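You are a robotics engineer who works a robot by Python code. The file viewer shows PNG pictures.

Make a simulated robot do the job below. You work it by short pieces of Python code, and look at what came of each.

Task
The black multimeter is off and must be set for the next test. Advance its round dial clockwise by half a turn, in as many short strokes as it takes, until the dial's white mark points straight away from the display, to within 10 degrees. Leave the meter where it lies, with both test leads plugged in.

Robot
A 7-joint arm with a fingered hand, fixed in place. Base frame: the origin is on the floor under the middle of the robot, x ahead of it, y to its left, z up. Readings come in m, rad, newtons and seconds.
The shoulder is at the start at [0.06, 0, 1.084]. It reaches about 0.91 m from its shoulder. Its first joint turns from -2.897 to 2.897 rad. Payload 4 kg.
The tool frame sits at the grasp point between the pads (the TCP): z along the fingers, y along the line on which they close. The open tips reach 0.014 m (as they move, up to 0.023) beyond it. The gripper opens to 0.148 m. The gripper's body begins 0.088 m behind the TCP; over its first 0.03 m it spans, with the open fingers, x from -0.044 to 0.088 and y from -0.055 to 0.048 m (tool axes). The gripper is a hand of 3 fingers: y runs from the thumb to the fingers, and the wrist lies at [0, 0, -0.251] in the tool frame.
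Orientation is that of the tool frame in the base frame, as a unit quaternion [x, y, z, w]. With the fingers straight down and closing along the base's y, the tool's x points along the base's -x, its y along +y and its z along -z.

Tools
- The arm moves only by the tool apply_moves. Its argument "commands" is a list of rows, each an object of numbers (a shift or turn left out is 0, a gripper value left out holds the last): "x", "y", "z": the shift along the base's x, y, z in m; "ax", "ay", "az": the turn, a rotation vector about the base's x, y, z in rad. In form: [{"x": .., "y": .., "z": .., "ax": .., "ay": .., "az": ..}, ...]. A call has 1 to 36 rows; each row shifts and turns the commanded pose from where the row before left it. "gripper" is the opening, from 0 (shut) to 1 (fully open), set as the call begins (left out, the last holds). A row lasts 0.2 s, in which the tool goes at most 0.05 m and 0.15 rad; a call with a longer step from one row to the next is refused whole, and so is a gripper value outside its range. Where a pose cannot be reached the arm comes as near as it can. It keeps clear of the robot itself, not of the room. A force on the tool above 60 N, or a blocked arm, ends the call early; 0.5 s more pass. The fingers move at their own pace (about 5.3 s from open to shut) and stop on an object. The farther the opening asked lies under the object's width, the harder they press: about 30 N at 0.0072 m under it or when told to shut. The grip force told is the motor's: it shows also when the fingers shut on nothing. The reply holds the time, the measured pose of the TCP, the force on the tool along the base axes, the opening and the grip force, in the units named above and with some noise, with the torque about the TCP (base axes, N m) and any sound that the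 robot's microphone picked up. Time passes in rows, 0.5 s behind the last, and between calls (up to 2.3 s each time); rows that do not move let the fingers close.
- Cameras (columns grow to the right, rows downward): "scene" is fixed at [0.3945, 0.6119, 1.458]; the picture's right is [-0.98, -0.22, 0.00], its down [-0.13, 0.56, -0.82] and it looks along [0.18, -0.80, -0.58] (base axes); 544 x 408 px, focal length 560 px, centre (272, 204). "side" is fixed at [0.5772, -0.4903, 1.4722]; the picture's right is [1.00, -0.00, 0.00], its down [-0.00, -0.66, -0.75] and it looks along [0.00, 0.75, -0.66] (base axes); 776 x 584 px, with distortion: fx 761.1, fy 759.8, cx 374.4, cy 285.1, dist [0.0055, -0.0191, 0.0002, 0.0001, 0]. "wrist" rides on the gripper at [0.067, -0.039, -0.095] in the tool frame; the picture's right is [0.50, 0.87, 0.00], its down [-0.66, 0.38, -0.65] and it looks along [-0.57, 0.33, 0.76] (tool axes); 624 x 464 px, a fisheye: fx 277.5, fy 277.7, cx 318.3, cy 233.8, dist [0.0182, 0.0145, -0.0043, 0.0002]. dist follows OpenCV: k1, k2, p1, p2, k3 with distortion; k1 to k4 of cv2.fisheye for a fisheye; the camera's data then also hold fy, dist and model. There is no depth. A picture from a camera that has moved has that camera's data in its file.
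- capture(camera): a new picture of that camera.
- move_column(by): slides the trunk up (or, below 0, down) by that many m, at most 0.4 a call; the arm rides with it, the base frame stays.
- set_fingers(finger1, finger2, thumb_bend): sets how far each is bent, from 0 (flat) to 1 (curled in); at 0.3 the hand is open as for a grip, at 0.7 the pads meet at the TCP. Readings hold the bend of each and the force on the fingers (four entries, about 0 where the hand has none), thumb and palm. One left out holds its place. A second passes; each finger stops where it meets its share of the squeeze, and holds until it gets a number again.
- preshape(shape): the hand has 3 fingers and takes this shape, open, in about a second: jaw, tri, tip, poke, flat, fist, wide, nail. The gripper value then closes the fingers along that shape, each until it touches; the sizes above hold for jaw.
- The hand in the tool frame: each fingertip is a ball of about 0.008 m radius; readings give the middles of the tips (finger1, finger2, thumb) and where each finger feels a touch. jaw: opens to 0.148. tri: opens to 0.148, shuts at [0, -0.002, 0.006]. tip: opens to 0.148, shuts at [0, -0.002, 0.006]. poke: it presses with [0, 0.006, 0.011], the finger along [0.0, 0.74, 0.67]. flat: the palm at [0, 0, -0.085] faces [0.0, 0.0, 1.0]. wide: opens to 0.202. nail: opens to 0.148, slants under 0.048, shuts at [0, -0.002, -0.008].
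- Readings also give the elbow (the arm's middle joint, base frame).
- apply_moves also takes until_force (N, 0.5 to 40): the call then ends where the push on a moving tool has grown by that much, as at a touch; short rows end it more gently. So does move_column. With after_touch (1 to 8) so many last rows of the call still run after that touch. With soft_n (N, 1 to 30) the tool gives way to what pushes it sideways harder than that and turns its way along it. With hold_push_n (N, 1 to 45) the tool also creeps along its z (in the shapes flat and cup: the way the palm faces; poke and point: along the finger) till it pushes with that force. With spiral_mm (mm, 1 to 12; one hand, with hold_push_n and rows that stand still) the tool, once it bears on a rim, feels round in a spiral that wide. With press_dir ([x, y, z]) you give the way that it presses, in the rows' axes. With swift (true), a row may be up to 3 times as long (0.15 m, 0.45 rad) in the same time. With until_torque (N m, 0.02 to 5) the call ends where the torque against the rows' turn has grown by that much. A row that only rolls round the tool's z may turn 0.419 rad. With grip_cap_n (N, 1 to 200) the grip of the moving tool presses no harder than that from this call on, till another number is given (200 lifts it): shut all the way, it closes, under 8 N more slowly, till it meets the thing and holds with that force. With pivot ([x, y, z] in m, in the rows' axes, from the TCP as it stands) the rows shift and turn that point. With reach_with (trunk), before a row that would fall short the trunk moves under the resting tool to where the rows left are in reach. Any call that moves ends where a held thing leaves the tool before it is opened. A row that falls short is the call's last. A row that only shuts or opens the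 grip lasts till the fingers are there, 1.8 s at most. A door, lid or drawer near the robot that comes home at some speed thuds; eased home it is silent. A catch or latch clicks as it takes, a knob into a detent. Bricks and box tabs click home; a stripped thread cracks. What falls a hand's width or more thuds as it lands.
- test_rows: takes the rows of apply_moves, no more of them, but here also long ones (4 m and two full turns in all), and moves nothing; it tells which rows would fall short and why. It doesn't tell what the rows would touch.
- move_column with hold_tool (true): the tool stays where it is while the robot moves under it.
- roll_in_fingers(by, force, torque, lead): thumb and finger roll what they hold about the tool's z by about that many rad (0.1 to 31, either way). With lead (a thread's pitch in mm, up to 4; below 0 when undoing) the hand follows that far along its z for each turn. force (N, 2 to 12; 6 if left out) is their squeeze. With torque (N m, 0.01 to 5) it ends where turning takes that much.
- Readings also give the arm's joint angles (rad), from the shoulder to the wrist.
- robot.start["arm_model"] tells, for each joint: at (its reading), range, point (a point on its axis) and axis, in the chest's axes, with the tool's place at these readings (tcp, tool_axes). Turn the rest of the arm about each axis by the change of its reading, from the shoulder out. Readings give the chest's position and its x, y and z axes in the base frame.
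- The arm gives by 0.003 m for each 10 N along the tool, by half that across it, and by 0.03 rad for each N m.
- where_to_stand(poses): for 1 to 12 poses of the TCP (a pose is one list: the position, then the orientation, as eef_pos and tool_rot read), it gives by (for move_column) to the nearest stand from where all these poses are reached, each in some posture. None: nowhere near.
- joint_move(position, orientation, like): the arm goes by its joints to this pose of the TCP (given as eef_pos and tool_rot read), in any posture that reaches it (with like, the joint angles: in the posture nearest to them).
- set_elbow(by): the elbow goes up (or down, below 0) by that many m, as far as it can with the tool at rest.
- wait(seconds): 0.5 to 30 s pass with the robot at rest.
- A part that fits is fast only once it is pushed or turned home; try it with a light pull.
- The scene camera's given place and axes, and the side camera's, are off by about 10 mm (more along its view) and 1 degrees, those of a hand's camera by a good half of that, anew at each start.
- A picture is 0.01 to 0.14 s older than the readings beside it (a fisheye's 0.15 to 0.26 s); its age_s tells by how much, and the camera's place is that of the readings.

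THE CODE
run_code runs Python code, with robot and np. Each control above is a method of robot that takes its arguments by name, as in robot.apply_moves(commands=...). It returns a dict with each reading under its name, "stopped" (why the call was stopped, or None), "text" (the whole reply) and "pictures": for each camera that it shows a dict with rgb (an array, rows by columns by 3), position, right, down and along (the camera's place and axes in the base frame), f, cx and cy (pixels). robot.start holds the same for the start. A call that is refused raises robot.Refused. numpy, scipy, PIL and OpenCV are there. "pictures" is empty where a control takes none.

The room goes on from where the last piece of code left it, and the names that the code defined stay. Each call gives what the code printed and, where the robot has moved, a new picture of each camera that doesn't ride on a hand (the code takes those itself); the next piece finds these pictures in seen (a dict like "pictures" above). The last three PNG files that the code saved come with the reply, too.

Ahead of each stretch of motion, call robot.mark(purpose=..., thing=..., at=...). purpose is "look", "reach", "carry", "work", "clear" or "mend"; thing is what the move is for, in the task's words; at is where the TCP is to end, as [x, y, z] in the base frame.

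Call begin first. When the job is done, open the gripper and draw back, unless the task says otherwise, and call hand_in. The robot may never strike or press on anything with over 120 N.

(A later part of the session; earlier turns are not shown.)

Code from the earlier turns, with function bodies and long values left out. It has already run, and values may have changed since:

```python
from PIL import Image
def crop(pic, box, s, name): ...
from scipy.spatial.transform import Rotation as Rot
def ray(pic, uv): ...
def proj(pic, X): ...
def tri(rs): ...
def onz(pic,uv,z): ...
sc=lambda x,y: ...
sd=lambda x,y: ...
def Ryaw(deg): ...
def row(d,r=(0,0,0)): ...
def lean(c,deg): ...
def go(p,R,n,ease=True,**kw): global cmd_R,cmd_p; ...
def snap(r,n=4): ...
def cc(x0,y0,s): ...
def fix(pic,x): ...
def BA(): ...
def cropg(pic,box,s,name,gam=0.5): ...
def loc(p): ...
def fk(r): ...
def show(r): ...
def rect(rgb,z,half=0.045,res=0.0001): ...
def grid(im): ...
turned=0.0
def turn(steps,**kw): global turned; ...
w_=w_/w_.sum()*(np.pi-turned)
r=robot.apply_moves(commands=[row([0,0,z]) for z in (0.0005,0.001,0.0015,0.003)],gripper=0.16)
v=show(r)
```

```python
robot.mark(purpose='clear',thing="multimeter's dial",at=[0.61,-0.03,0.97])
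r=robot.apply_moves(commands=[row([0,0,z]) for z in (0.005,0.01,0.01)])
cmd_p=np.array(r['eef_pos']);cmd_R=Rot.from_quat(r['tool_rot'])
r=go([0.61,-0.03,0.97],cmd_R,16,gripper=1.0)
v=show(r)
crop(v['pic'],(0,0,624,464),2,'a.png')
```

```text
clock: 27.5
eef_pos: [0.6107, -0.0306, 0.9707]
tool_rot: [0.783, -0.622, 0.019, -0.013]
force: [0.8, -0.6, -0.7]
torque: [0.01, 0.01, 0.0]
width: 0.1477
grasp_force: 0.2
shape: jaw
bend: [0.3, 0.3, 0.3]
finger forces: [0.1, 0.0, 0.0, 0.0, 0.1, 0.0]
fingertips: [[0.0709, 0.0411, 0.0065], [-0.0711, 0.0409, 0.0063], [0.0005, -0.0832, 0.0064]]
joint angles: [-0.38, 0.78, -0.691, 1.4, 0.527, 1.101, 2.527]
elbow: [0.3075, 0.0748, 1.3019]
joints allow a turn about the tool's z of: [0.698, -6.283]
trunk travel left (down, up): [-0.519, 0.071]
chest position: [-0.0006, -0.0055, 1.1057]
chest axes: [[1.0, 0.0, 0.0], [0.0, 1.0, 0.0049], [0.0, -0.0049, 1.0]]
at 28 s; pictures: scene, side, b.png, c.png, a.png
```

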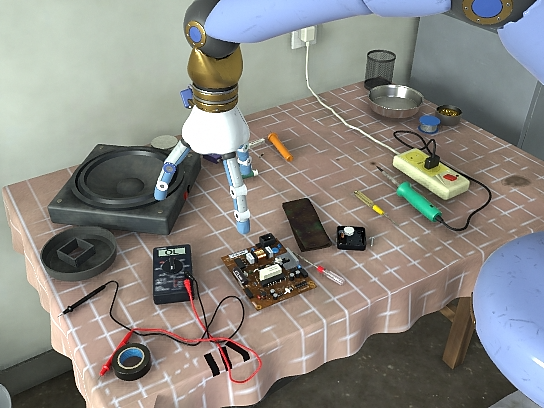

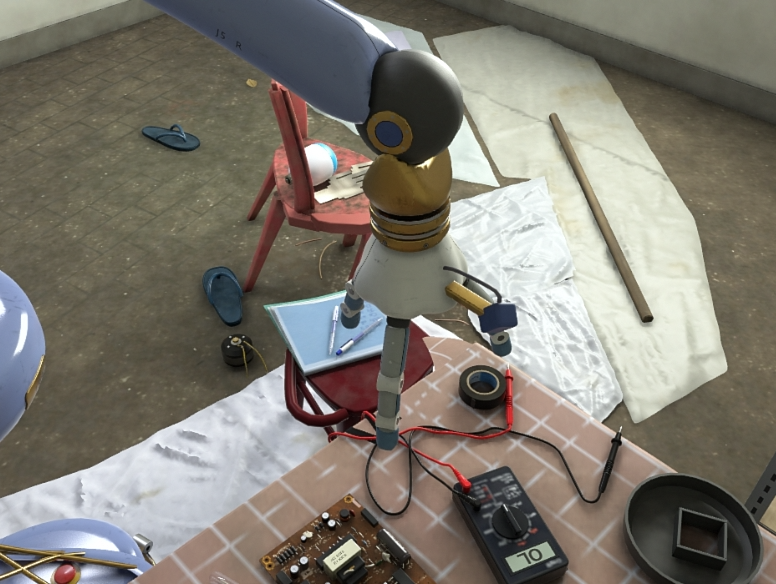

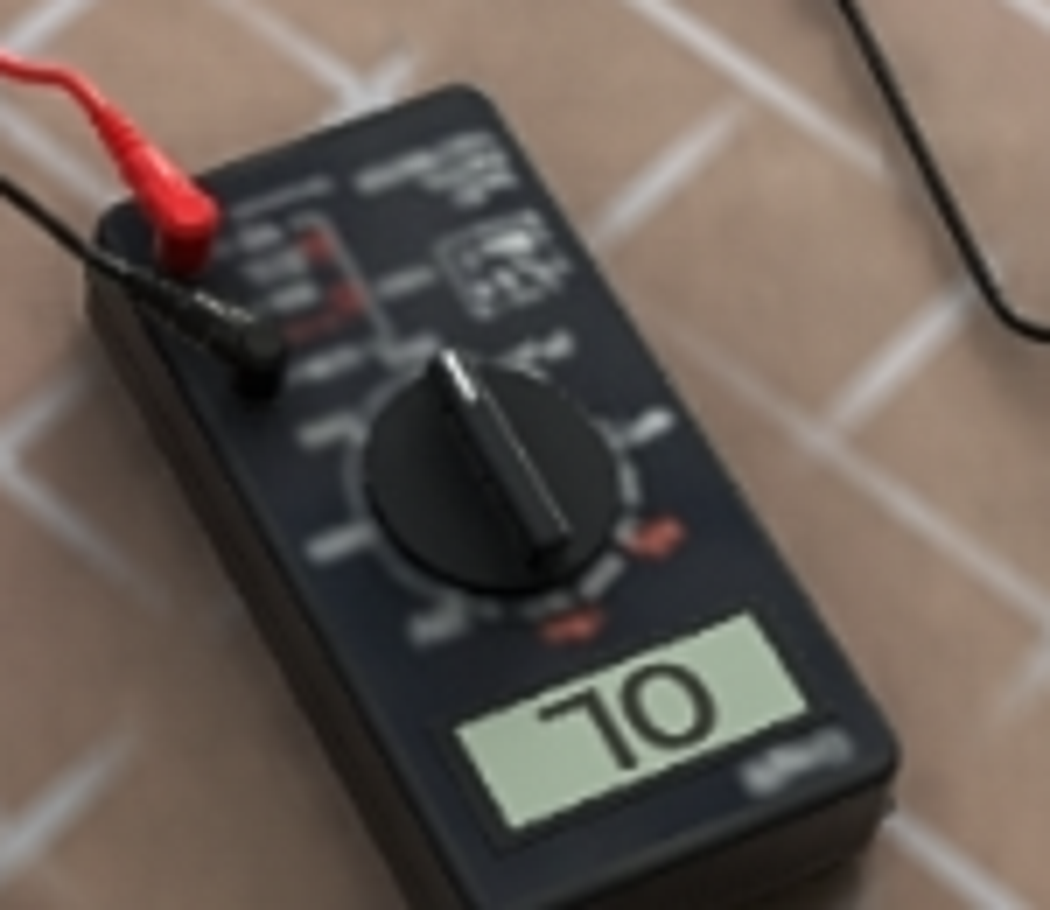

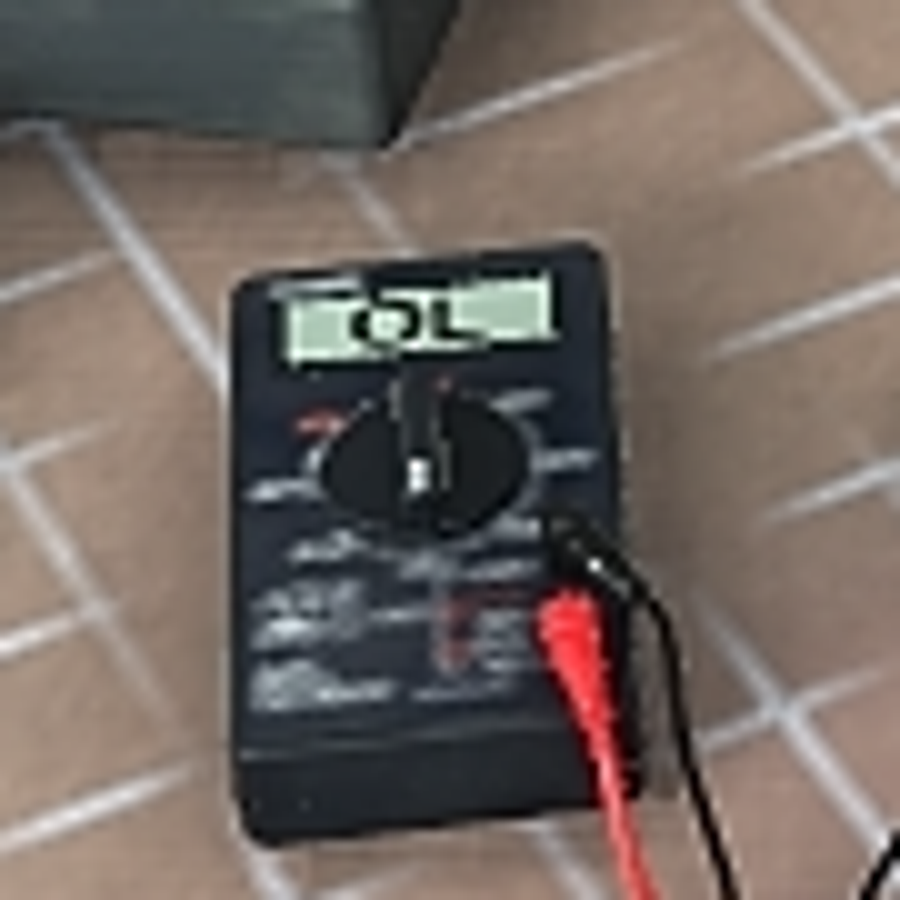

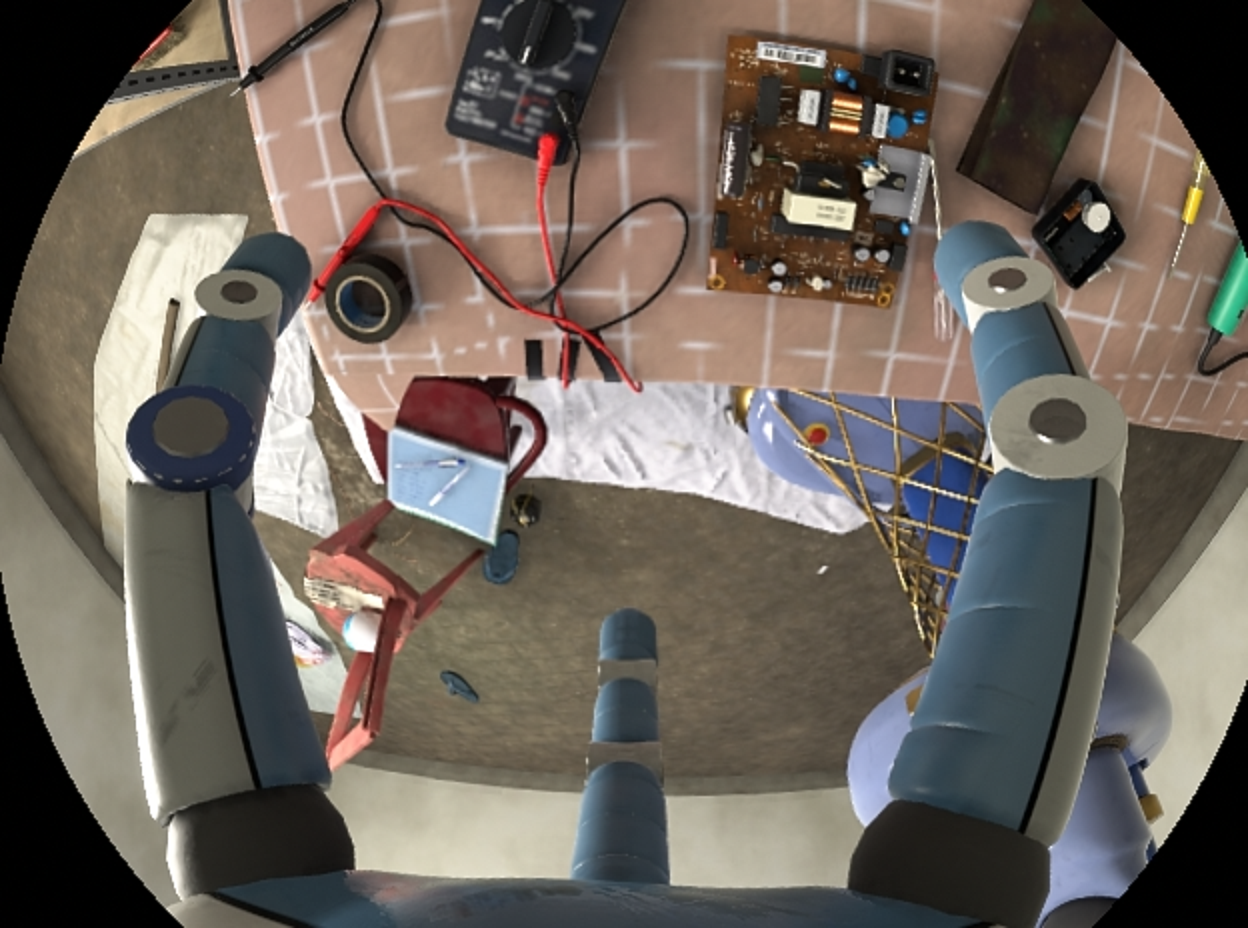

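Request:
hand_in()

```text
Handed in.
```

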